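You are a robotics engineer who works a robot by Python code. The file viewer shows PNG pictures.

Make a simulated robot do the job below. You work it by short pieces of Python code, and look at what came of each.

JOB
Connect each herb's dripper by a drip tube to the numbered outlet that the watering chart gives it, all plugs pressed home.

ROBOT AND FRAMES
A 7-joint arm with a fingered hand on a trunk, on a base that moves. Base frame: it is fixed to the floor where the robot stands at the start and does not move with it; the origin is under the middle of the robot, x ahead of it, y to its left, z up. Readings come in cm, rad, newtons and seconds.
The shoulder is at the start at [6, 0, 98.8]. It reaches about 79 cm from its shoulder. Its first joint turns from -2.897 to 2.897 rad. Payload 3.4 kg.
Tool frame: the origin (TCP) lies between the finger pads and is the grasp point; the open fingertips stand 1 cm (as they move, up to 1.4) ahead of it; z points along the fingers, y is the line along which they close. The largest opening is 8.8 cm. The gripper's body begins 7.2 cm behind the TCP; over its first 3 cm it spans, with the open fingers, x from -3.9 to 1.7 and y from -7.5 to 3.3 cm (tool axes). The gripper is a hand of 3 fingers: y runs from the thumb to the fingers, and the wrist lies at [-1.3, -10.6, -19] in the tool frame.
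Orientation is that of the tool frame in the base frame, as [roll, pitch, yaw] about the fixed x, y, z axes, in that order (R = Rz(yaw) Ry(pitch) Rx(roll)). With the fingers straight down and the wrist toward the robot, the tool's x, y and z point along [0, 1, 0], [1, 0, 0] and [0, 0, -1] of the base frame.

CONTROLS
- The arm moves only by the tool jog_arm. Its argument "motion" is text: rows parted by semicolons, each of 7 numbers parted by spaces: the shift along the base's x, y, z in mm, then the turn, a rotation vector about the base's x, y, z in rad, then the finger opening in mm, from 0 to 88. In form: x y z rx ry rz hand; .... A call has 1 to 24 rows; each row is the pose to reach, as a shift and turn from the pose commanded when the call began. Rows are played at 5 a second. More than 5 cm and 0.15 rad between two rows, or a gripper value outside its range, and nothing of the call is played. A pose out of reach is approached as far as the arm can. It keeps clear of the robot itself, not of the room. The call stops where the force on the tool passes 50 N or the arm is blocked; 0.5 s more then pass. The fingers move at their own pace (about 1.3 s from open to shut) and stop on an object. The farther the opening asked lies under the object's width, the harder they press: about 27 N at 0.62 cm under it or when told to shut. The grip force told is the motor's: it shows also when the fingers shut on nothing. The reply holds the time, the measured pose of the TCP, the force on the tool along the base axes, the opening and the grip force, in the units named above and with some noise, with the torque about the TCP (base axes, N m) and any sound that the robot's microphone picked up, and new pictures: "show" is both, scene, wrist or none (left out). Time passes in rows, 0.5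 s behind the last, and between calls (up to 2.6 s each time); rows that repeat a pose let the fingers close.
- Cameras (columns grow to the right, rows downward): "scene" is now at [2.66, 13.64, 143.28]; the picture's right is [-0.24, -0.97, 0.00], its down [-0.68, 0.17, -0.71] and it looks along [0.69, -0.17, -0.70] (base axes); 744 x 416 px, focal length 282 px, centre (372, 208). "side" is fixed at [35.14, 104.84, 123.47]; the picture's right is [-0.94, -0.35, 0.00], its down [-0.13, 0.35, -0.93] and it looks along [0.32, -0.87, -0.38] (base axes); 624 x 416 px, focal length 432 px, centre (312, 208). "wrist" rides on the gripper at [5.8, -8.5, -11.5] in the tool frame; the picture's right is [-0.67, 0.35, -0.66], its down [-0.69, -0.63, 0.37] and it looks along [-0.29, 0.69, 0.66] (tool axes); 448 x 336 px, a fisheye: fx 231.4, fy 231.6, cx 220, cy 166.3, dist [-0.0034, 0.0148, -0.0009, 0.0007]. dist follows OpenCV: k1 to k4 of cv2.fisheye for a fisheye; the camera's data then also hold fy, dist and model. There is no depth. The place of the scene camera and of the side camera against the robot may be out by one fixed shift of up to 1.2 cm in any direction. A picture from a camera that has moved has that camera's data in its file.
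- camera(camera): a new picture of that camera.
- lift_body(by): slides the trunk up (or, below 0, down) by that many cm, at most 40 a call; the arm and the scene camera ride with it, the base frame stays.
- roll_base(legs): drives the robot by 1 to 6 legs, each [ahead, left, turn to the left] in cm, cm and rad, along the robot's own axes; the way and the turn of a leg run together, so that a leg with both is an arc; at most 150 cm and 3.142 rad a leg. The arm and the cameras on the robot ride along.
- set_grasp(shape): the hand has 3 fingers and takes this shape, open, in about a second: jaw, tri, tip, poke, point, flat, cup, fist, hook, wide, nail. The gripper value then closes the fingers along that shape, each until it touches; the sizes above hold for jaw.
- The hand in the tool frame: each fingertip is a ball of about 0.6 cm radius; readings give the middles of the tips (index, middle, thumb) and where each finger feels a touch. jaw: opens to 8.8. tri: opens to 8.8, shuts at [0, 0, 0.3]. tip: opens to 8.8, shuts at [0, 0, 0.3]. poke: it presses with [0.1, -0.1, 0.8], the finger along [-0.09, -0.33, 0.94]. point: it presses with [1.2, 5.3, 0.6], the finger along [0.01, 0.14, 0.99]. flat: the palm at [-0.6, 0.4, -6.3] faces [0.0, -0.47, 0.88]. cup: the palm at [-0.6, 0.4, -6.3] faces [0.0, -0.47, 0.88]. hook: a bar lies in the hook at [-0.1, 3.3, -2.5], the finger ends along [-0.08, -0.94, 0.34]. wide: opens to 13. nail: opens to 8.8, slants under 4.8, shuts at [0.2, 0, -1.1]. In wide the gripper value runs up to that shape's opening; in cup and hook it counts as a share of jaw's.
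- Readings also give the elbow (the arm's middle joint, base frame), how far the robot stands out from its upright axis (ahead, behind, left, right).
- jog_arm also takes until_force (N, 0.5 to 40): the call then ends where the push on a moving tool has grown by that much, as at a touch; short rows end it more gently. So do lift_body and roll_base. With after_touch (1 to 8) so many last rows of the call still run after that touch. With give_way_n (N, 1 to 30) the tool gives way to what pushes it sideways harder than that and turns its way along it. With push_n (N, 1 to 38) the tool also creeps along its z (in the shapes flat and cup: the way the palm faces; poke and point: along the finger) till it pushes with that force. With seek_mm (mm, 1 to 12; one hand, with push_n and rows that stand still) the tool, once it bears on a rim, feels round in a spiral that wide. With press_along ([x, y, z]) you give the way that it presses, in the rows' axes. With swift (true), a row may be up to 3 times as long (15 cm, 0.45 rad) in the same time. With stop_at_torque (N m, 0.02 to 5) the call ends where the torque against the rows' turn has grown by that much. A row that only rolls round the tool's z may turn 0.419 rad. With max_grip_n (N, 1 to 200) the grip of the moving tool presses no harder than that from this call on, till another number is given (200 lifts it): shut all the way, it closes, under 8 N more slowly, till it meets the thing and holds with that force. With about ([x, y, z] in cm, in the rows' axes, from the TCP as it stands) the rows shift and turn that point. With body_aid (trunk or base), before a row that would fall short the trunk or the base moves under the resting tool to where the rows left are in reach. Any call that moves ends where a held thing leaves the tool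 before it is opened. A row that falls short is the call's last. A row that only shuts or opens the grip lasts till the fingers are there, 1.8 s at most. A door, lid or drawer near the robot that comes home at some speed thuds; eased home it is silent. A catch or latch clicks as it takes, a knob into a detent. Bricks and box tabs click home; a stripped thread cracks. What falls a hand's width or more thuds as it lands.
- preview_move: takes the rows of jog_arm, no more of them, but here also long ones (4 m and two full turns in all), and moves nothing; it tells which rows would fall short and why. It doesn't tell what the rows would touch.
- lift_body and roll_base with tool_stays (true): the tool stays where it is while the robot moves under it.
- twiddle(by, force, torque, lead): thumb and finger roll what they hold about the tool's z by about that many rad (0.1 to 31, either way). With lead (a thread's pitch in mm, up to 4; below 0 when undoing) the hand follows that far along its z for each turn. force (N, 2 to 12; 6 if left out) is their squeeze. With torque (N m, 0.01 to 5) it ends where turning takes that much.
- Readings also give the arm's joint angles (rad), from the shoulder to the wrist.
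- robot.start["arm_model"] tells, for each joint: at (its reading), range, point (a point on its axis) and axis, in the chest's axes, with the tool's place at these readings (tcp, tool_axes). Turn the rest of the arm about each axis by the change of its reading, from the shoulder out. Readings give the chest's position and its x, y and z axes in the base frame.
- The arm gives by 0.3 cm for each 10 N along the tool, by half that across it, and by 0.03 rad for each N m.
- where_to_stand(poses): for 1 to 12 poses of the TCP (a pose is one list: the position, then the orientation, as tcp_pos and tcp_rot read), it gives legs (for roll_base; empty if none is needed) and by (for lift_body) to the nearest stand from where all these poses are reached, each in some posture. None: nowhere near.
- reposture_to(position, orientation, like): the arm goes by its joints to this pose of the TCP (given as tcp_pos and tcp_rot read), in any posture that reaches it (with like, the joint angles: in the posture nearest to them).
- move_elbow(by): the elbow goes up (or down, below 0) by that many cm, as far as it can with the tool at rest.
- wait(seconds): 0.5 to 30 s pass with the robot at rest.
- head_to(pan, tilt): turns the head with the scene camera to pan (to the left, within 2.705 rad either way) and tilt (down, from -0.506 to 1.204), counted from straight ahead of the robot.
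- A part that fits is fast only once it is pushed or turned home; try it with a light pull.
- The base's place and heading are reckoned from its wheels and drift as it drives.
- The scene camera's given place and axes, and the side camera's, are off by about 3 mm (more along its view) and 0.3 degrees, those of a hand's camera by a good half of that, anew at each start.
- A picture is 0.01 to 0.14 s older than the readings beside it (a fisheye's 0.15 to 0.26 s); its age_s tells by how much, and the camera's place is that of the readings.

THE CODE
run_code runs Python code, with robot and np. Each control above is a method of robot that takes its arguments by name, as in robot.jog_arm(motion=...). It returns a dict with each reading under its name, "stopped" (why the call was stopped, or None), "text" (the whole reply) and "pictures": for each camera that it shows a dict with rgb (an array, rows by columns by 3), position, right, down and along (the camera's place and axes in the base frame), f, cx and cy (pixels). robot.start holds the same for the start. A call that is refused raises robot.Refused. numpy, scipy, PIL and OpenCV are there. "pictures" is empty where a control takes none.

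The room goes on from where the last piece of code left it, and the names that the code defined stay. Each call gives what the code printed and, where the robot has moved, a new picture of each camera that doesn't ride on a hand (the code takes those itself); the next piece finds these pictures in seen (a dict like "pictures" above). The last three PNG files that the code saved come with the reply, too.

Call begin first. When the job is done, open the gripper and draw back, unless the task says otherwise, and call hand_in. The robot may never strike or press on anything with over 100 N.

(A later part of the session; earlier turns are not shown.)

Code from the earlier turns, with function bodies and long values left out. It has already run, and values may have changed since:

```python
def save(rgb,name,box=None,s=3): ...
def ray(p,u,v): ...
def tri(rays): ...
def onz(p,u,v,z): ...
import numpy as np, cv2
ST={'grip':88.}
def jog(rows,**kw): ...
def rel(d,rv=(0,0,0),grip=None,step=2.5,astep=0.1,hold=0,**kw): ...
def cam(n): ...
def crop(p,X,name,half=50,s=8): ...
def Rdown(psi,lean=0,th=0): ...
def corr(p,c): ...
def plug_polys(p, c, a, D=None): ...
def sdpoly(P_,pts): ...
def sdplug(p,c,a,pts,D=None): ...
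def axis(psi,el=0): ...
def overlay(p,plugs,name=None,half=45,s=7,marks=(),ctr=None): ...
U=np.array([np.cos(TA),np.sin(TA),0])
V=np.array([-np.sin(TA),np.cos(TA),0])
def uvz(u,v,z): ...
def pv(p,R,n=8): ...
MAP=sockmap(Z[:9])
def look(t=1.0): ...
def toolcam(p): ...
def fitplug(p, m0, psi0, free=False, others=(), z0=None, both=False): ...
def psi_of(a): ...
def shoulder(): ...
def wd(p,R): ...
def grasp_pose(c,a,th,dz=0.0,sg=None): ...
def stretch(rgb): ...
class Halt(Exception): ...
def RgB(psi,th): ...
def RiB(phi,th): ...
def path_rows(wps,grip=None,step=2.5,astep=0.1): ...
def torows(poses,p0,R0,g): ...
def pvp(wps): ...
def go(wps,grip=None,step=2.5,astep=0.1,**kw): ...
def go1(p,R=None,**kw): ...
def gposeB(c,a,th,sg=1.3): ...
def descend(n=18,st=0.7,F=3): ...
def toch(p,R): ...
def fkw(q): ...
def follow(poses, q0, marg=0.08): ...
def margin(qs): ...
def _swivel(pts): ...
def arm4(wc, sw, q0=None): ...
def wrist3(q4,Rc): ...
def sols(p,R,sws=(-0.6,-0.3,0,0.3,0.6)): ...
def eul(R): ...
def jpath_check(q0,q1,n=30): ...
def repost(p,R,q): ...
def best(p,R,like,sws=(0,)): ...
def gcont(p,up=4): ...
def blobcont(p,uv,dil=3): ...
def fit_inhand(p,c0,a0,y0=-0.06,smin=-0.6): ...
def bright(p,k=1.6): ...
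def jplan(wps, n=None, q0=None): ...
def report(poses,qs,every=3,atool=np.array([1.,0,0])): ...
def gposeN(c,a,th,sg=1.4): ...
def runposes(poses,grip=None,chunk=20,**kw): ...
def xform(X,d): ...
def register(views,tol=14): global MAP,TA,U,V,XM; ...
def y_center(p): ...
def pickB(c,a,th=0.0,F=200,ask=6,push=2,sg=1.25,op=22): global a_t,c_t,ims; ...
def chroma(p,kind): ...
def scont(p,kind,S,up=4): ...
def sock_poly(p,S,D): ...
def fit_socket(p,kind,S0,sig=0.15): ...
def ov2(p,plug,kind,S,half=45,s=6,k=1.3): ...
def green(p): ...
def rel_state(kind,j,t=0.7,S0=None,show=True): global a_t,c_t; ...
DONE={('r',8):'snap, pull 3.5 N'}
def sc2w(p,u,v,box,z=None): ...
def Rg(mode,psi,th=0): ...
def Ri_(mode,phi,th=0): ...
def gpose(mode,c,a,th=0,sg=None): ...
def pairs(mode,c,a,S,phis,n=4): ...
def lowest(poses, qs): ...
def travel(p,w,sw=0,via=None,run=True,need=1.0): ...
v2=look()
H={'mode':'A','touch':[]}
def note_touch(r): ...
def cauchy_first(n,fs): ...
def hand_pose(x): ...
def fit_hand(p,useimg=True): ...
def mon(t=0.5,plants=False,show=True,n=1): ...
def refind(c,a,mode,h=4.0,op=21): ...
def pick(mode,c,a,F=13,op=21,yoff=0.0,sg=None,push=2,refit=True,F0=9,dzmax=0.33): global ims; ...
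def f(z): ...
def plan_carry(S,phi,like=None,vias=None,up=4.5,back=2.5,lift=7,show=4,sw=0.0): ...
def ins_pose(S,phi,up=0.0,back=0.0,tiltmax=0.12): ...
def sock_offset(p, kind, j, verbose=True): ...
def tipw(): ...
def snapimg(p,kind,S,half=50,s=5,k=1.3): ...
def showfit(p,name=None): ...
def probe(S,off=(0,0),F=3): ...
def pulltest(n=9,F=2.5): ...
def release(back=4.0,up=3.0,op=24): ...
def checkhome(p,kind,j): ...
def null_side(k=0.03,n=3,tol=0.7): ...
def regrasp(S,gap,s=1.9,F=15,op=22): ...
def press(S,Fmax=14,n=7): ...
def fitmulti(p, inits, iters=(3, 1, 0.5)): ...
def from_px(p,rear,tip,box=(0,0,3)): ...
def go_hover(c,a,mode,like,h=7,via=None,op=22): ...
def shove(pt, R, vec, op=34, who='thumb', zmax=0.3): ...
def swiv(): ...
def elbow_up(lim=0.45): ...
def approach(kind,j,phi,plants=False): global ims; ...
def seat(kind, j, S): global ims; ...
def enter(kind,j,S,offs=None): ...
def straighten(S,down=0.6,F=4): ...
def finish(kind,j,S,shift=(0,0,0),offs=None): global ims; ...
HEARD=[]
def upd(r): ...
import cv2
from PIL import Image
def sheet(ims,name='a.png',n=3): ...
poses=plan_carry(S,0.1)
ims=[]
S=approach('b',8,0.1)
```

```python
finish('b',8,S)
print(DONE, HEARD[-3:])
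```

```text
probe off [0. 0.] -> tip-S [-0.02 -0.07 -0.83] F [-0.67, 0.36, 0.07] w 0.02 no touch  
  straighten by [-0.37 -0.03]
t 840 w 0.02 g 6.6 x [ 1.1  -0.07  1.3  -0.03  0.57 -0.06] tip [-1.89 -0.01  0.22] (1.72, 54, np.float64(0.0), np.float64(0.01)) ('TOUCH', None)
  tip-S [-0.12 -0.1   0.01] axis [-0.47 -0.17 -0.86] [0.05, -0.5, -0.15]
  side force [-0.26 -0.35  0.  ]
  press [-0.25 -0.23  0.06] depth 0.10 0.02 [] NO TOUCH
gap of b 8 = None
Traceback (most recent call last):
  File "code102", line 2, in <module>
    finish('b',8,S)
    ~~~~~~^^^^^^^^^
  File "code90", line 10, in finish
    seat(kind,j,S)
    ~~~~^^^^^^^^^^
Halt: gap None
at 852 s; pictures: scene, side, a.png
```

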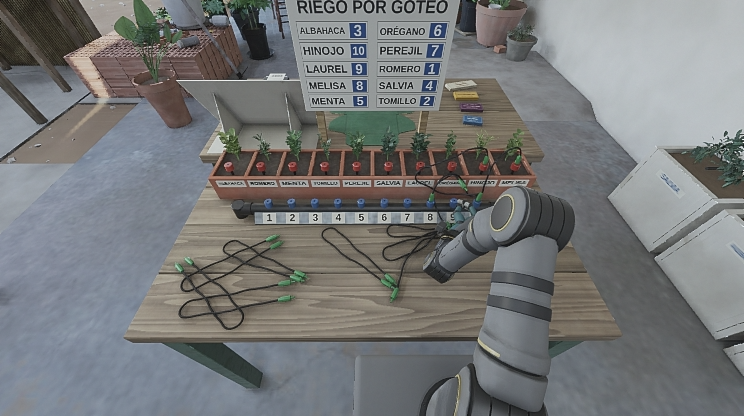

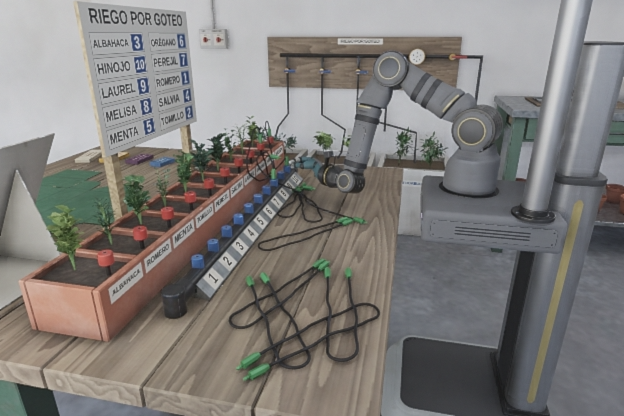

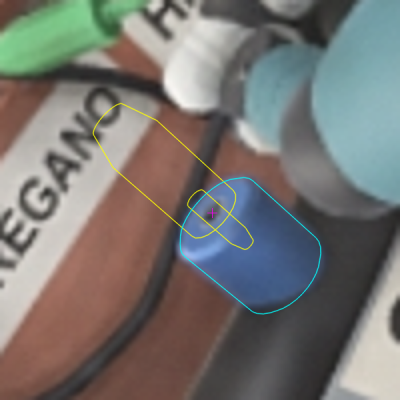

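```python
w=look()
save(w['rgb'],'a.png',None,3)
sc=cam('scene'); save(sc['rgb'],'b.png',(370,130,540,320),6)
sd=cam('side'); save(sd['rgb'],'c.png',(230,110,380,240),8)
print(ST['p']@U,ST['p']@V,ST['p'][2])
```

```text
82.7358059398912 -23.49550585672094 86.92546858746317
at 856 s; pictures: scene, side, a.png, b.png, c.png
```

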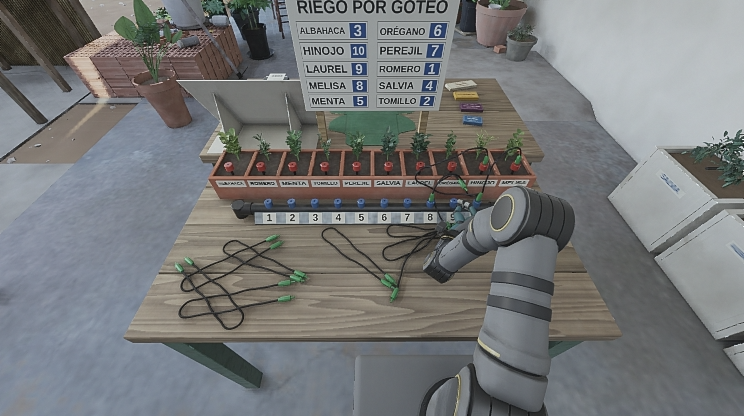

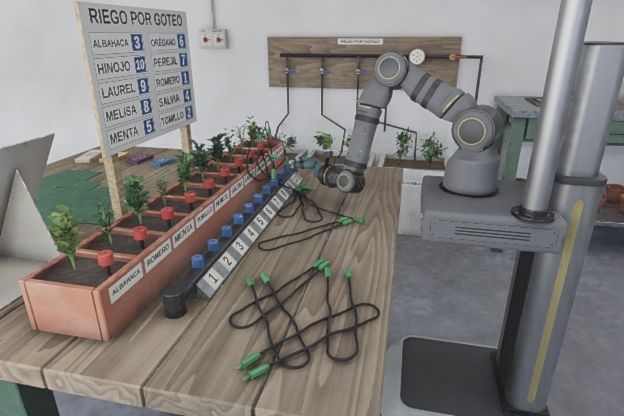

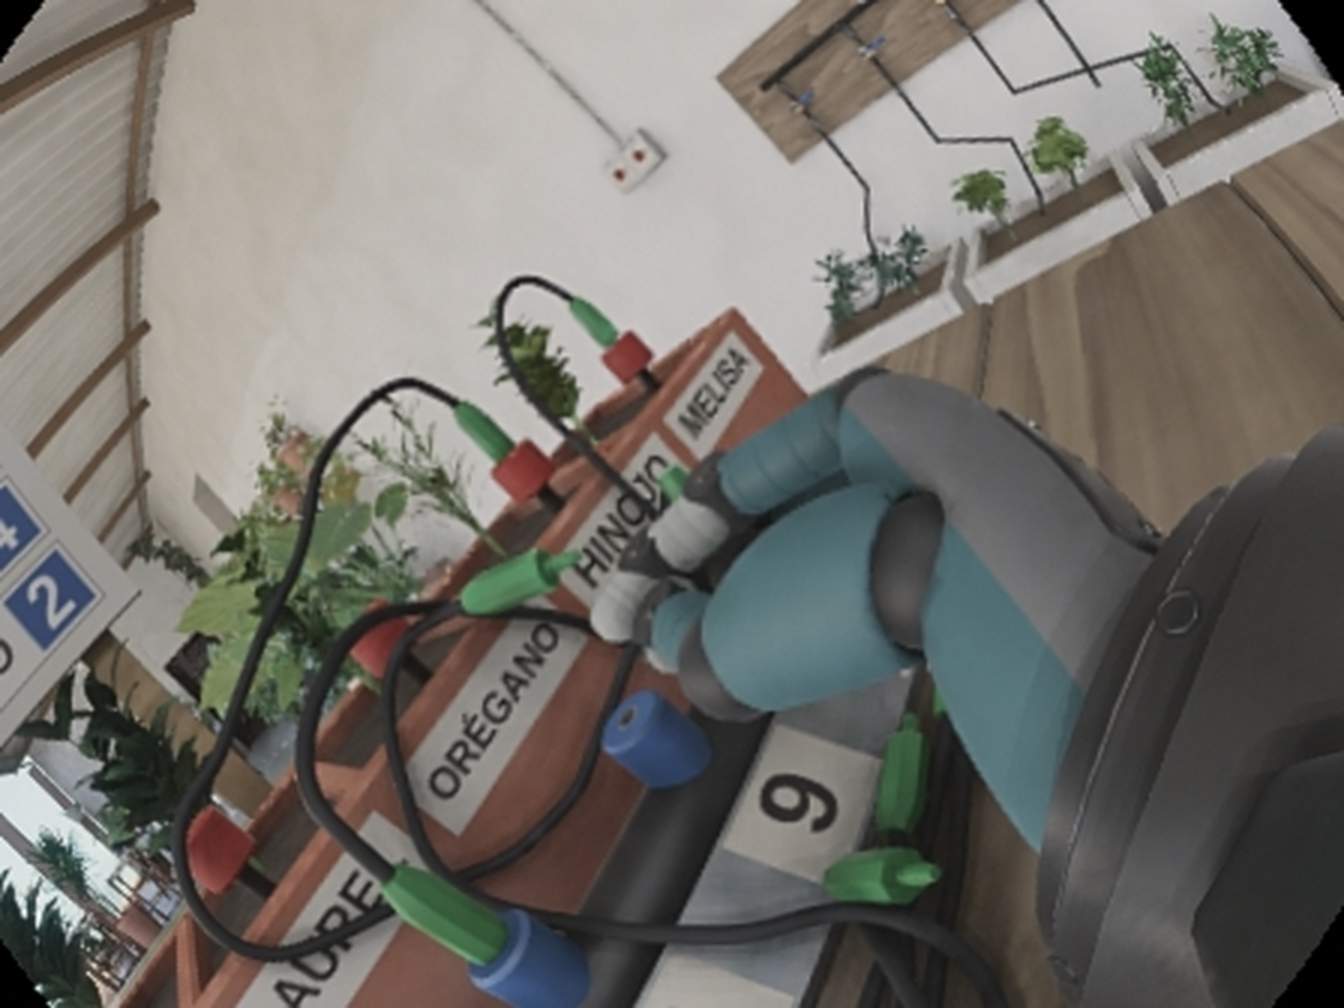

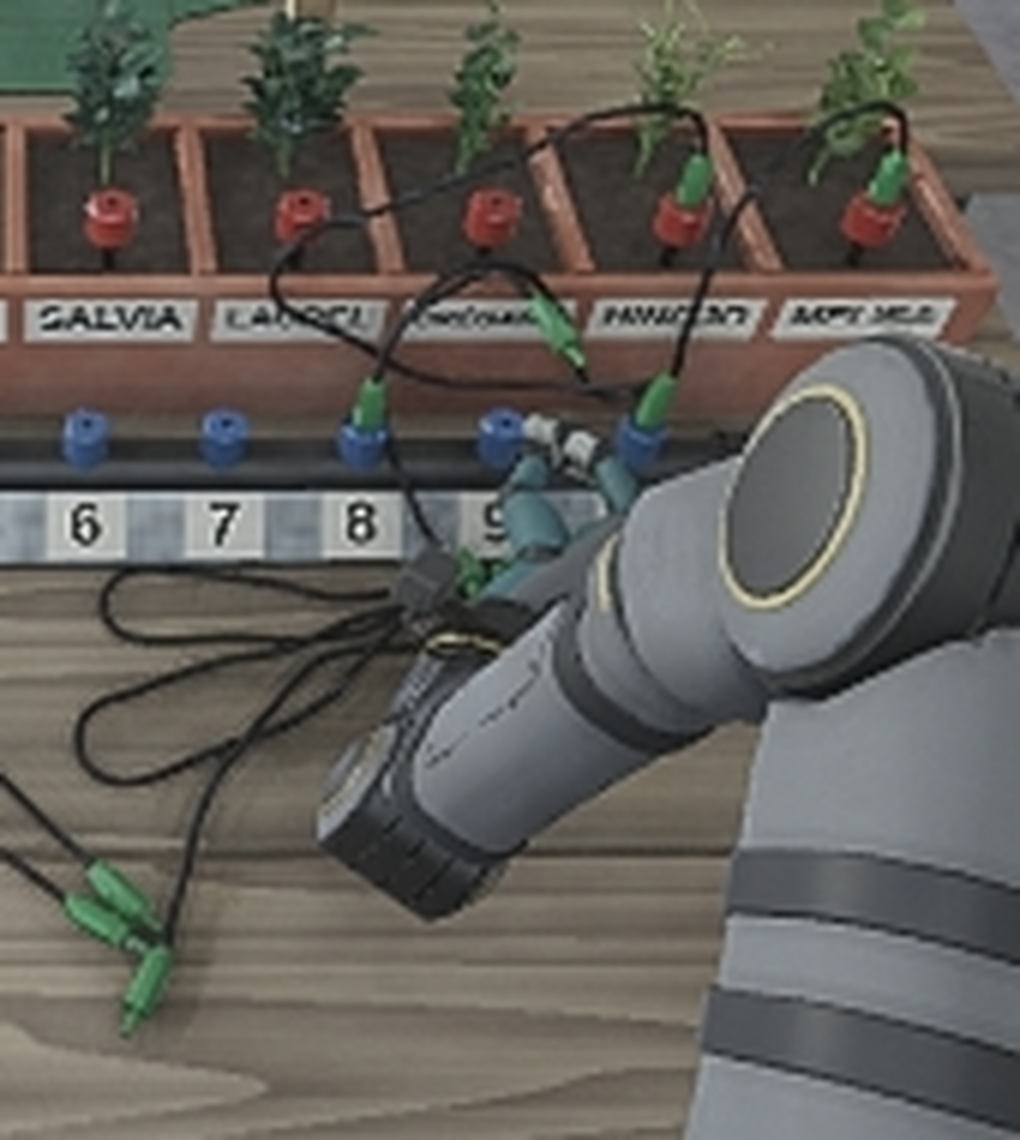

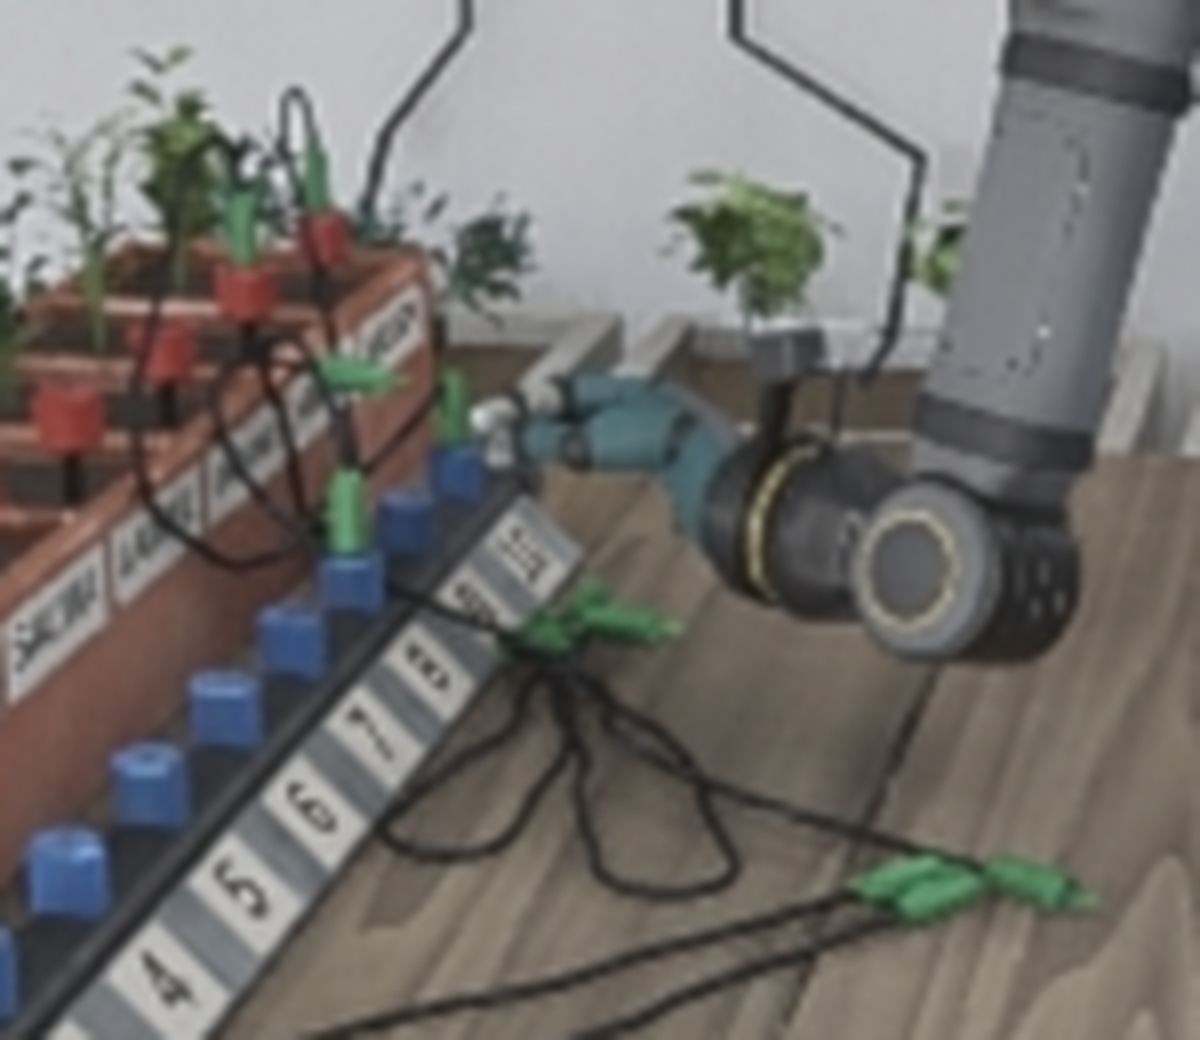

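```python
rel(-U*3+np.array([0,0,3.]))
rel(-U*3+np.array([0,0,8.]))
w1=look()
print(ST['q'])
save(w1['rgb'],'a.png',None,3)
sc=cam('scene'); save(sc['rgb'],'b.png',(370,130,540,320),6)
```

```text
[ 0.46  0.41  0.41  2.47  0.46 -1.4   1.27]
at 862 s; pictures: scene, side, a.png, b.png
```

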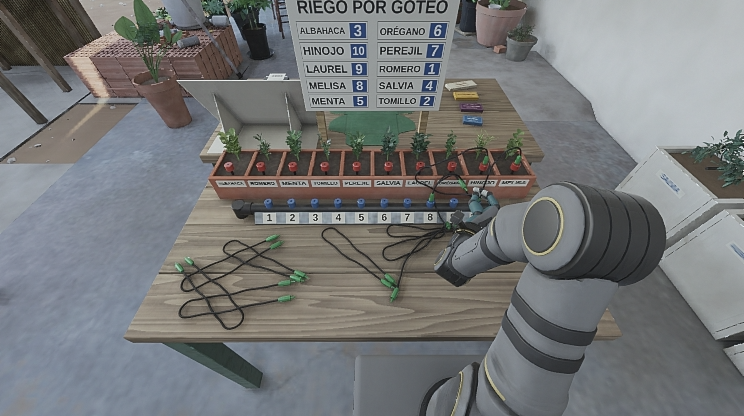

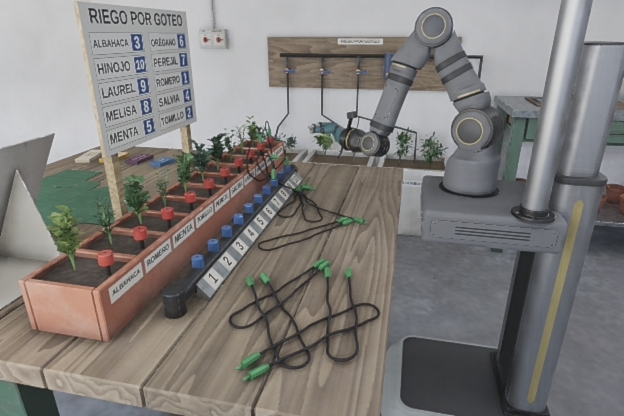

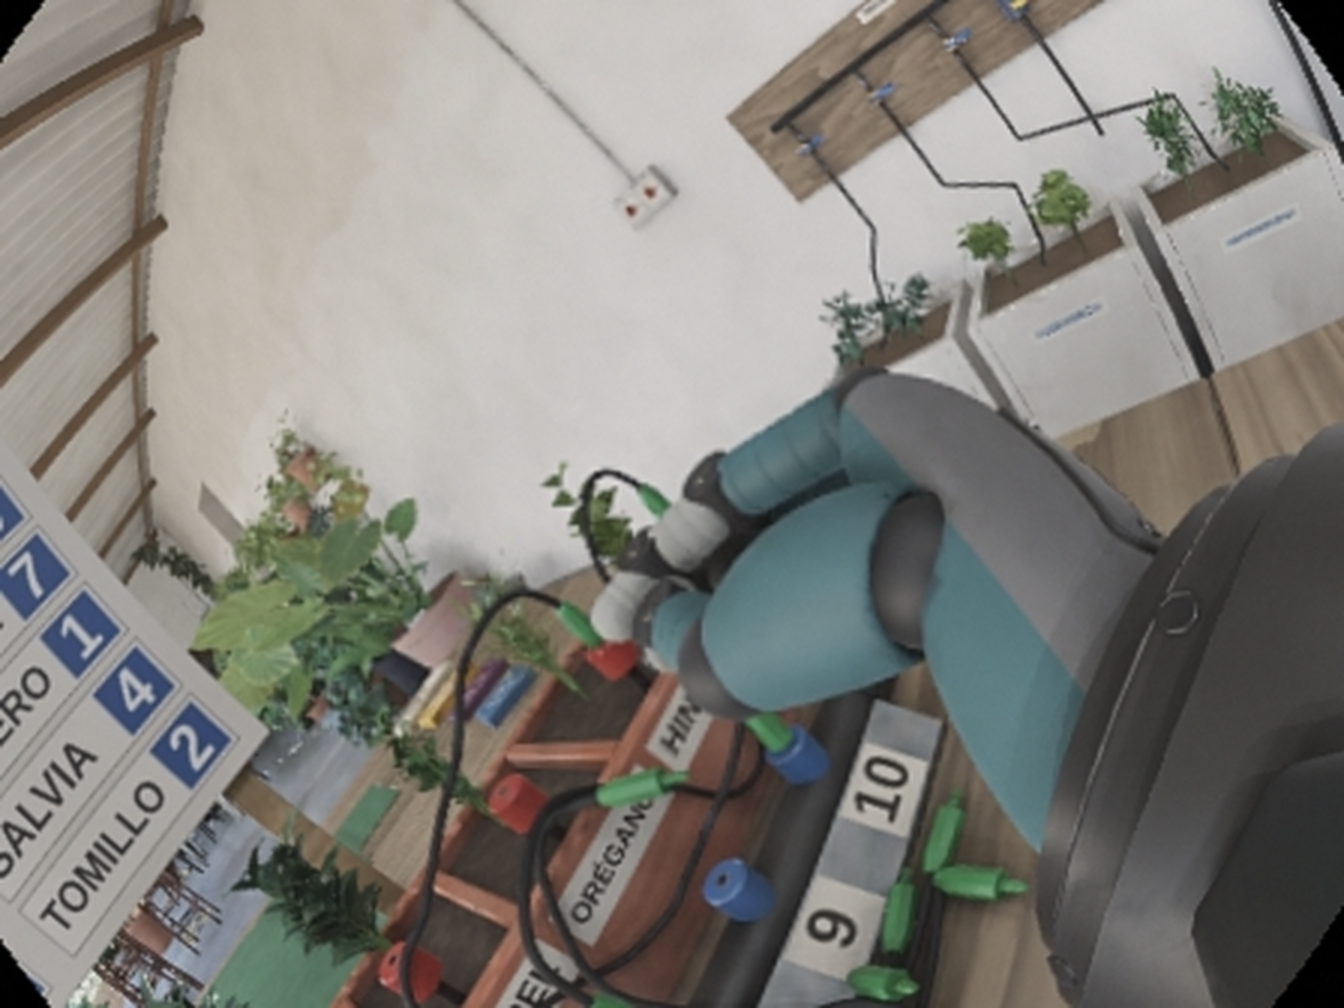

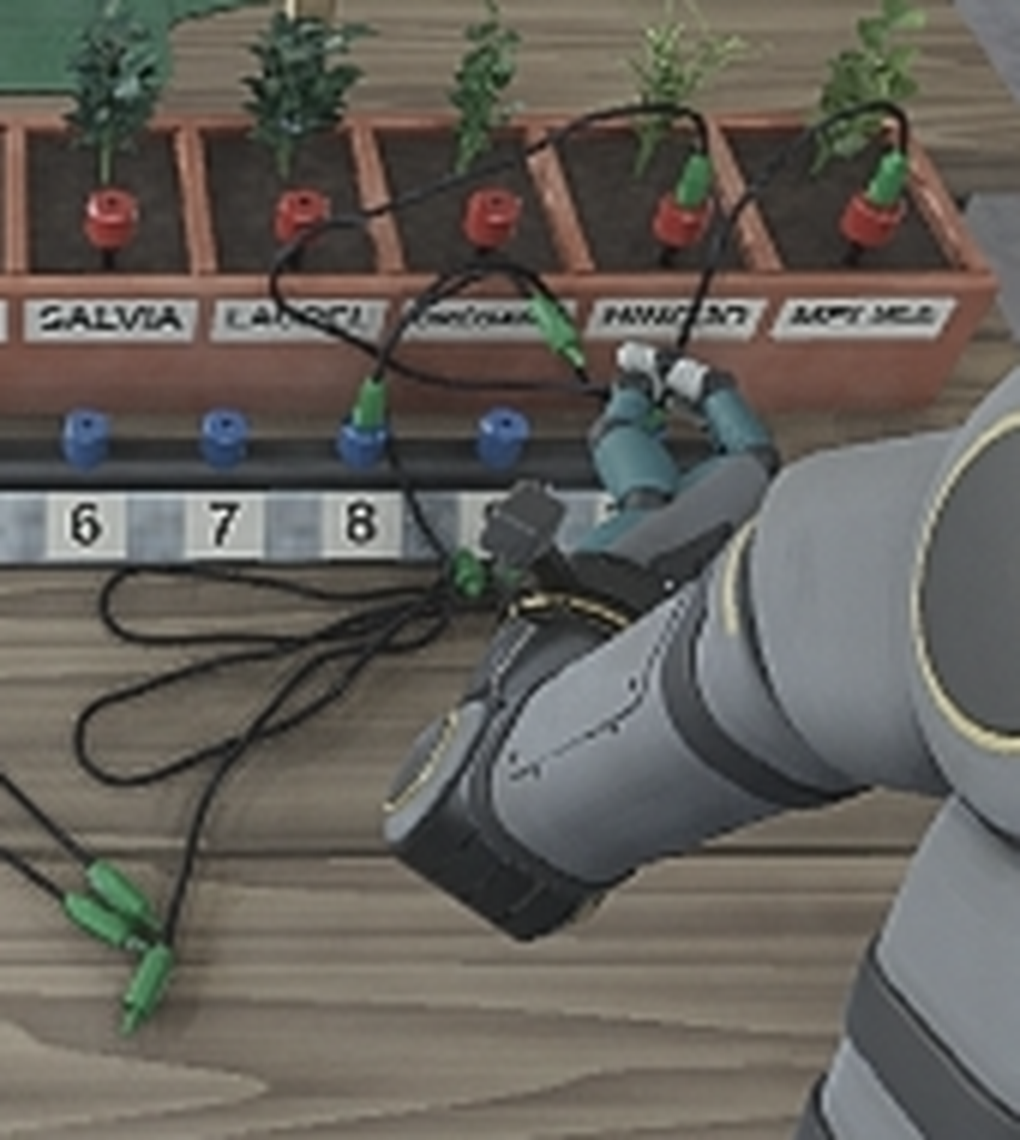

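```python
def goto(p,R,like=None,via=None,grip=None):
    like=ST['q'][4:] if like is None else np.array(like)
    S_=sols(p,R,(-0.35,0,0.35))
    if not S_: raise Halt('no solution')
    q,sw,m=min(S_,key=lambda s:np.abs(s[0][4:]-like).sum()+0.3*abs(s[1])-0.5*min(s[2],0.4))
    print('goto q',q,sw,m)
    travel(p,q[4:],sw,via=via)
    go1(p,R,**({} if grip is None else {'grip':grip}))
    return look()
def viewp(X,R,off=(3,-2,8)):
    return np.array(X,float)-R@np.array(off,float)
for ps in (-1.44,-1.0,-2.0,0,1.5):
    R=Rdown(ps,0.1); p=viewp(uvz(76,-22,79),R,(3,-2,13))
    print(ps,R.round(2).tolist(),p,[ (s[0],s[1],round(s[2],2)) for s in sols(p,R,(0,))])
```

```text
-1.44 [[-0.13, 0.99, -0.1], [0.99, 0.13, -0.01], [0.0, -0.1, -1.0]] [ 81.77 -15.07  91.74] [(array([ 0.31,  0.37,  0.  ,  1.76,  0.34,  0.52, -0.57]), 0, np.float64(0.81)), (array([ 0.31,  0.37,  0.  ,  1.76, -2.8 , -0.52,  2.57]), 0, np.float64(0.06))]
-1.0 [[-0.54, 0.84, -0.08], [0.84, 0.54, -0.05], [0.0, -0.1, -1.0]] [ 82.51 -13.27  91.74] [(array([ 0.33,  0.47,  0.  ,  1.61,  0.57,  0.74, -1.15]), 0, np.float64(0.96)), (array([ 0.33,  0.47,  0.  ,  1.61, -2.57, -0.74,  1.99]), 0, np.float64(0.29))]
-2.0 [[0.42, 0.9, -0.09], [0.91, -0.41, 0.04], [0.0, -0.1, -1.0]] [ 79.86 -16.62  91.74] [(array([ 0.24,  0.29,  0.  ,  1.87, -0.35,  0.48,  0.59]), 0, np.float64(0.7)), (array([ 0.24,  0.29,  0.  ,  1.87,  2.79, -0.48, -2.55]), 0, np.float64(0.08))]
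0 [[-1.0, 0.0, 0.0], [0.0, 1.0, -0.1], [0.0, -0.1, -1.0]] [81.12 -9.24 91.74] [(array([ 0.28,  0.71,  0.  ,  1.23,  0.55,  1.34, -1.9 ]), 0, np.float64(0.67)), (array([ 0.28,  0.71,  0.  ,  1.23, -2.59, -1.34,  1.24]), 0, np.float64(0.28))]
1.5 [[-0.07, -0.99, 0.1], [-1.0, 0.07, -0.01], [0.0, -0.1, -1.0]] [75.06 -9.3  91.74] []
at 862 s; pictures: none, as the robot has not moved
```

```python
R=Rdown(-1.44,0.1); p=viewp(uvz(74,-22,79),R,(3,-2,15))
v1=goto(p+np.array([0,0,2]),R,like=[0.34,0.52,-0.57],via=[ST['p']+np.array([-3,0,4])],grip=24)
save(bright(v1,1.3)['rgb'],'a.png',None,3)
```

```text
goto q [ 0.32  0.25  0.    1.78  0.3   0.61 -0.54] 0 0.7824279289031728
Traceback (most recent call last):
  File "code106", line 3, in <module>
    v1=goto(p+np.array([0,0,2]),R,like=[0.34,0.52,-0.57],via=[ST['p']+np.array([-3,0,4])],grip=24)
  File "code105", line 8, in goto
    travel(p,q[4:],sw,via=via)
    ~~~~~~^^^^^^^^^^^^^^^^^^^^
ValueError: all the input arrays must have same number of dimensions, but the array at index 0 has 2 dimension(s) and the array at index 1 has 1 dimension(s)
at 862 s; pictures: none, as the robot has not moved
```

```python
v1=goto(p+np.array([0,0,2]),R,like=[0.34,0.52,-0.57],via=uvz(76,-24,103),grip=24)
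save(bright(v1,1.3)['rgb'],'a.png',None,3)
```

```text
goto q [ 0.32  0.25  0.    1.78  0.3   0.61 -0.54] 0 0.7824279289031728
travel rows 22 clear 11.9 end [ 78.8  -14.83  96.65]
at 872 s; pictures: scene, side, a.png
```

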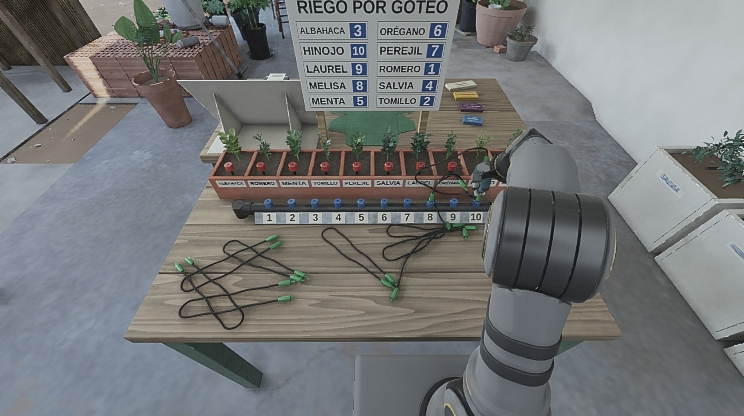

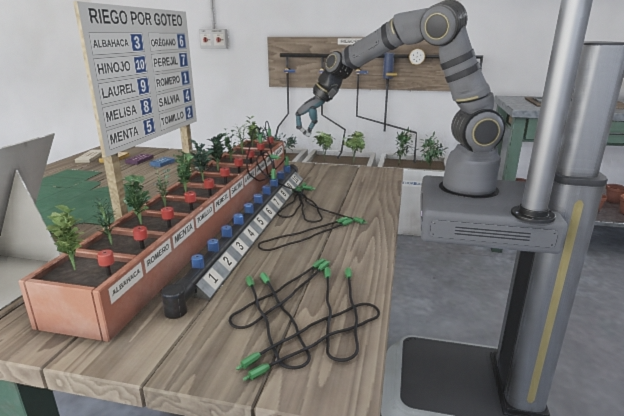

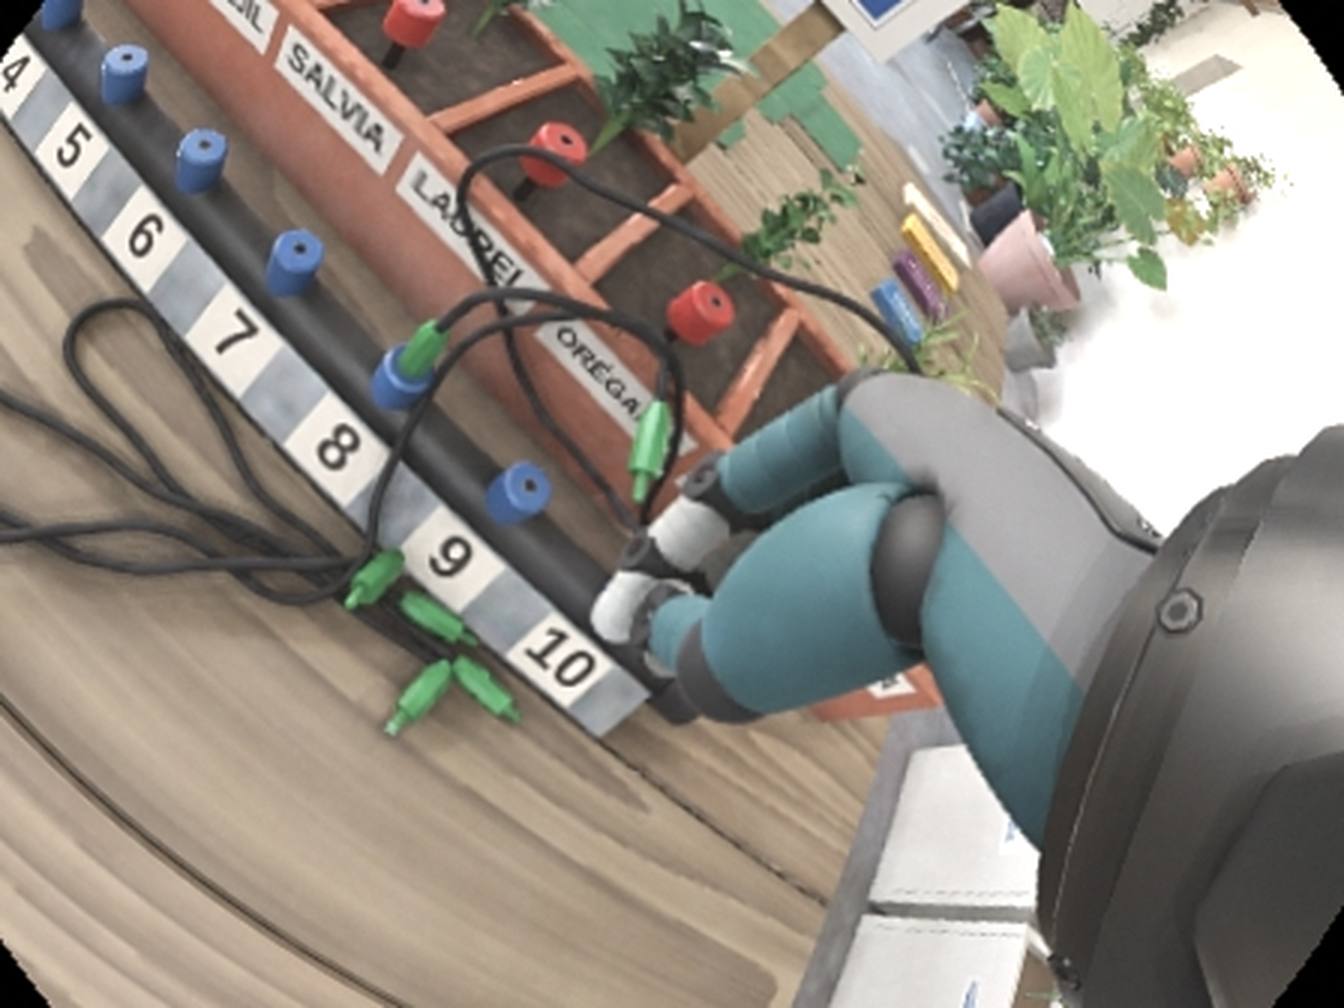

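```python
X=onz(v1,(360/3,575/3),79); print(X@U,X@V)
R=Rdown(-1.44,0.0); p=viewp(X,R,(5,-4,9))
print(p@U,p@V,p[2])
go1(p,R,grip=24); v2=look(); print(ST['r']['width'])
crop(bright(v2,1.5),X,'a.png',70,8)
R=Rdown(-2.2,0.0); p=viewp(X,R,(5,-4,9))
print(p@U,p@V,p[2])
go1(p,R,grip=24); v3=look()
crop(bright(v3,1.5),X,'b.png',70,8)
save(bright(v3,1.3)['rgb'],'c.png',None,3)
```

```text
Traceback (most recent call last):
  File "code108", line 2, in <module>
    X=onz(v1,(360/3,575/3),79); print(X@U,X@V)
TypeError: onz() missing 1 required positional argument: 'z'
at 872 s; pictures: none, as the robot has not moved
```

```python
X=onz(v1,360/3,575/3,79); print(X@U,X@V)
R=Rdown(-1.44,0.0); p=viewp(X,R,(5,-4,9))
print(p@U,p@V,p[2])
go1(p,R,grip=24); v2=look(); print(ST['r']['width'])
crop(bright(v2,1.5),X,'a.png',70,8)
R=Rdown(-2.2,0.0); p=viewp(X,R,(5,-4,9))
print(p@U,p@V,p[2])
```

```text
79.72954381756381 -20.684601086769188
83.7694302485462 -25.652429347162684 88.0
1.06
79.23535555783208 -27.068626303193646 88.0
at 877 s; pictures: scene, side, a.png
```

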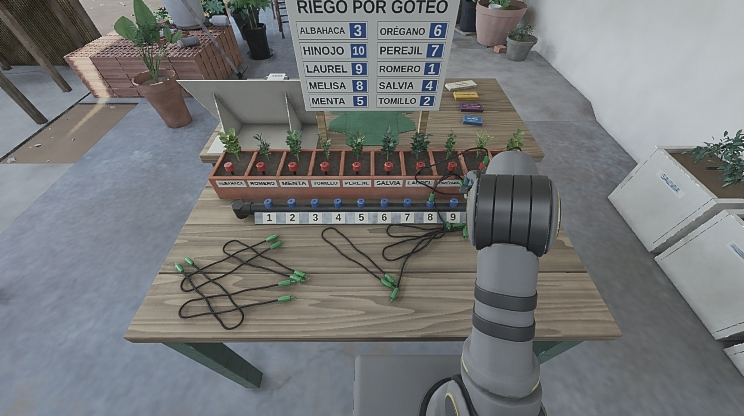

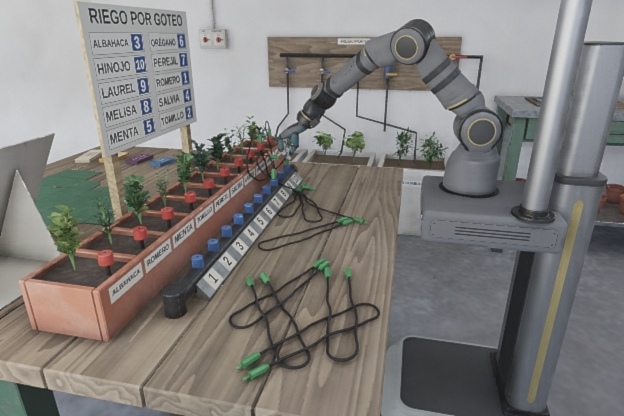

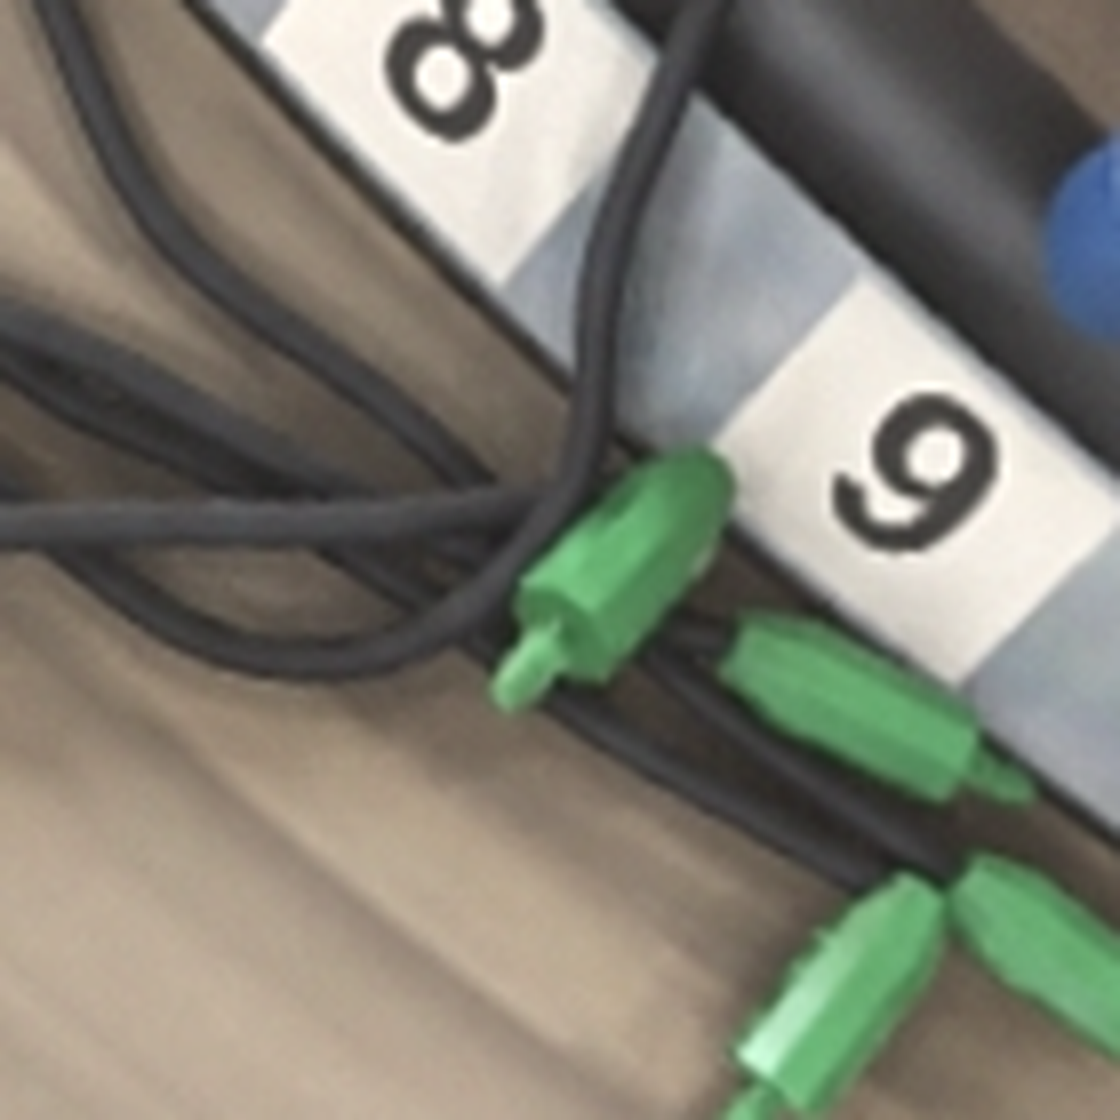

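```python
print(ST['r']['text'])
rel(-U*5+np.array([0,0,4.]))
r=jog([[0,0,0,0,0,0,40]]*3); print(r['width'], r['fingertips'],ST['grip'])
r=jog([[0,0,0,0,0,0,24]]*3); print(r['width'],ST['grip'])
X=uvz(75,-14,78.5)
R=Rdown(-1.44,0.0); p=viewp(X,R,(4,-3,13))
print(p@U,p@V,p[2])
go1(p,R); v3=look()
save(bright(v3,1.4)['rgb'],'a.png',(0,60,300,336),4.5)
```

```text
time_s: 876.5
tcp_pos: [86.18, -15.25, 87.95]
tcp_rot: [-3.14, 0.0, 1.698]
wrist_force: [1.2, -0.1, -0.6]
mean force: [-0.2, 0.24, 0.0]
moment: [0.0, 0.03, -0.01]
width: 1.06
grip_force: 0.1
shape: jaw
fingertips: [[0.49, -0.12, -0.31], [-0.85, -0.2, -0.61], [-0.11, 0.82, -0.6]]
joint angles: [-0.082, 0.599, -0.497, 1.66, 1.028, 0.499, -1.077]
elbow: [50.47, -7.99, 121.99]
trunk travel left (down, up): [-49.5, 9.5]
robot x, y, heading: [27.12, -10.59, 0.12]
stands out: [62.0, 27.8, 27.8, 27.7]
chest position: [27.29, -10.53, 102.1]
chest axes: [[0.9926, 0.1215, 0.0001], [-0.1215, 0.9926, -0.0004], [-0.0001, 0.0004, 1.0]]
head pan, tilt: [0.0, 0.852]
1.58 [[0.39, -0.1, -0.39], [-0.88, 0.05, -0.72], [-0.11, 0.82, -0.6]] 40
1.41 24
78.03191554953764 -17.97586318935546 91.5
at 893 s; pictures: scene, side, a.png
```

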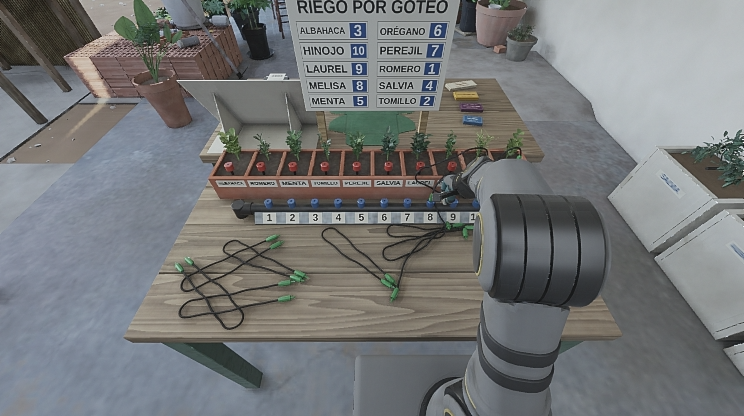

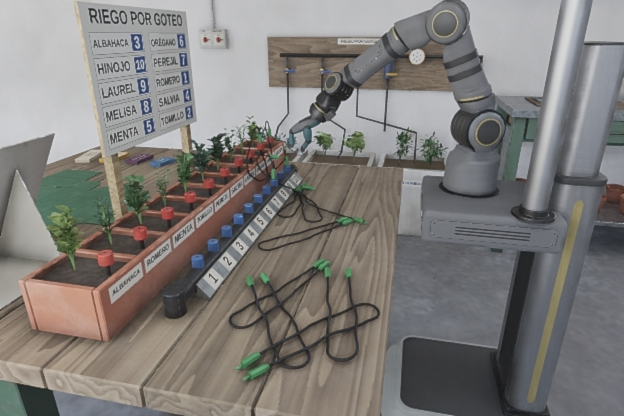

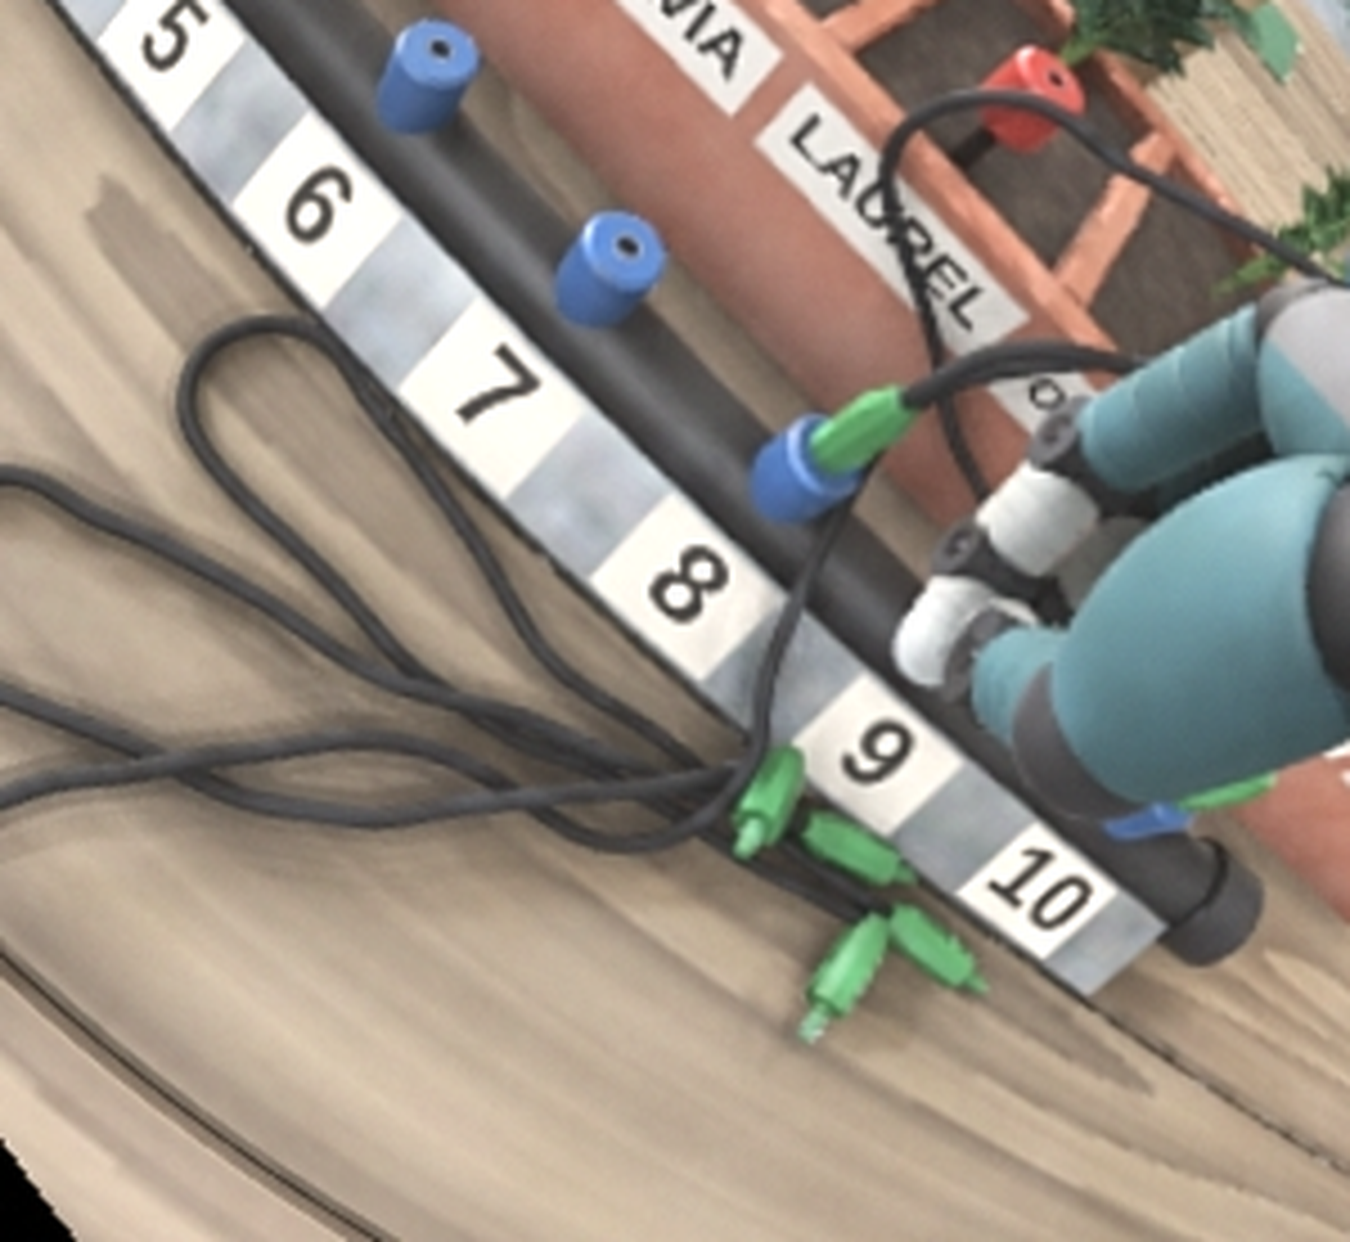

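```python
rel(-U*4+np.array([0,0,7.]))
r=robot.set_grasp(shape='jaw'); print(r['width'], r['fingertips'], r['stopped'])
if r['width']<6:
    r=robot.set_grasp(shape='flat'); print(r['width'], r['fingertips'], r['stopped'])
    r=robot.set_grasp(shape='jaw'); print(r['width'], r['fingertips'], r['stopped'])
print(r['text'])
ST['grip']=88
w=look(); save(w['rgb'],'a.png',None,2)
```

```text
0.91 [[0.46, 0.4, 0.21], [-0.93, 0.31, -0.62], [-0.13, 0.9, -0.41]] None
0.0 [[0.84, 7.85, -1.71], [-0.92, 8.75, -1.44], [4.01, 4.24, -3.66]] None
8.4 [[0.49, 5.0, 0.17], [-0.9, 5.08, 0.3], [0.86, -4.19, 0.35]] None
time_s: 899.4
tcp_pos: [75.56, -8.43, 98.57]
tcp_rot: [-3.14, 0.002, 1.707]
wrist_force: [0.2, 0.4, -0.9]
moment: [0.01, 0.05, 0.01]
width: 8.4
grip_force: 0.1
shape: jaw
fingertips: [[0.49, 5.0, 0.17], [-0.9, 5.08, 0.3], [0.86, -4.19, 0.35]]
joint angles: [-0.599, -0.042, -0.749, 2.061, 0.161, 0.48, -0.29]
elbow: [35.96, -10.85, 128.39]
trunk travel left (down, up): [-49.5, 9.5]
robot x, y, heading: [27.12, -10.59, 0.12]
stands out: [54.5, 27.8, 27.8, 27.7]
chest position: [27.25, -10.53, 102.1]
chest axes: [[0.9926, 0.1215, 0.0004], [-0.1215, 0.9926, -0.0005], [-0.0005, 0.0004, 1.0]]
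head pan, tilt: [0.0, 0.852]
at 900 s; pictures: scene, side, a.png
```

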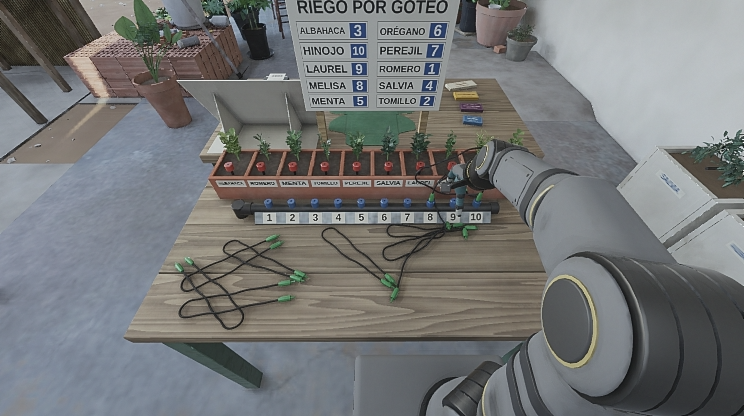

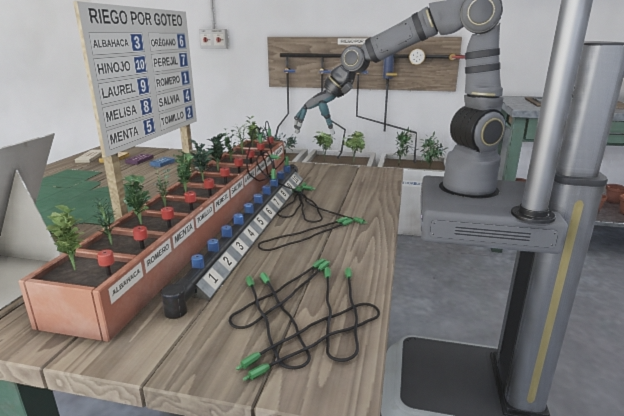

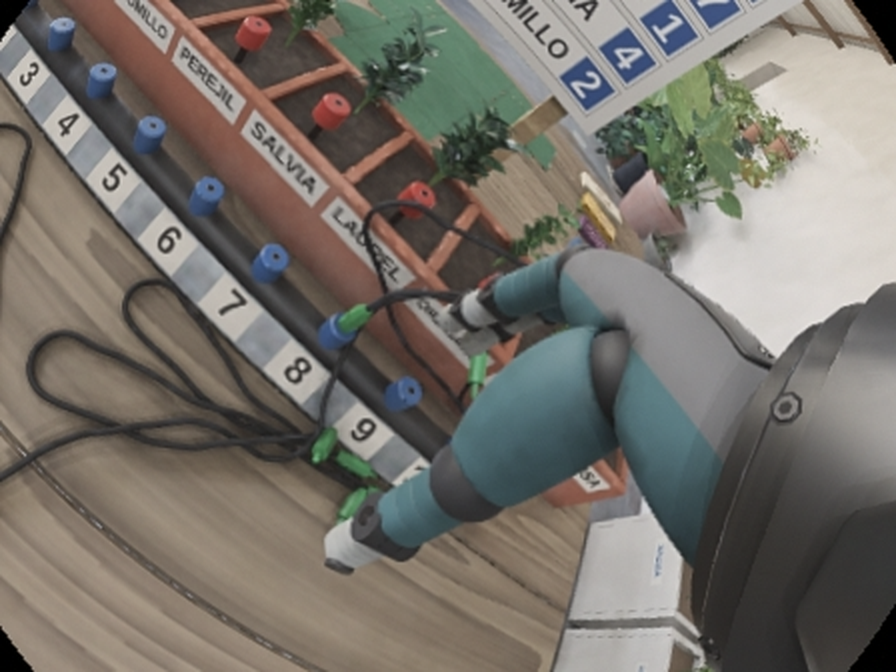

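```python
r=jog([[0,0,0,0,0,0,30]]*4); print(r['width'],r['fingertips'])
def uv(X): return np.round([X@U,X@V,X[2]],2)
print(ray(v1,100,100))
t=tri([ray(v1,657/3-0.33,402/3-0.33),ray(w1,598/3-0.33,797/3-0.33)]); print(t)
t2=tri([ray(v1,638/3-0.33,499/3-0.33),ray(w1,688/3-0.33,778/3-0.33)]); print(t2)
```

```text
2.94 [[0.5, 1.99, 0.27], [-0.91, 2.13, 0.4], [-0.08, -2.12, 0.25]]
(array([ 71.62, -10.56, 108.03]), array([ 0.46,  0.34, -0.82]))
(array([ 92.27, -13.07,  88.75]), [0.07842119160844362, 0.07842119160844128])
(array([ 89.8 , -15.65,  86.93]), [0.05786990150880418, 0.05786990150879526])
at 903 s; pictures: scene, side
```

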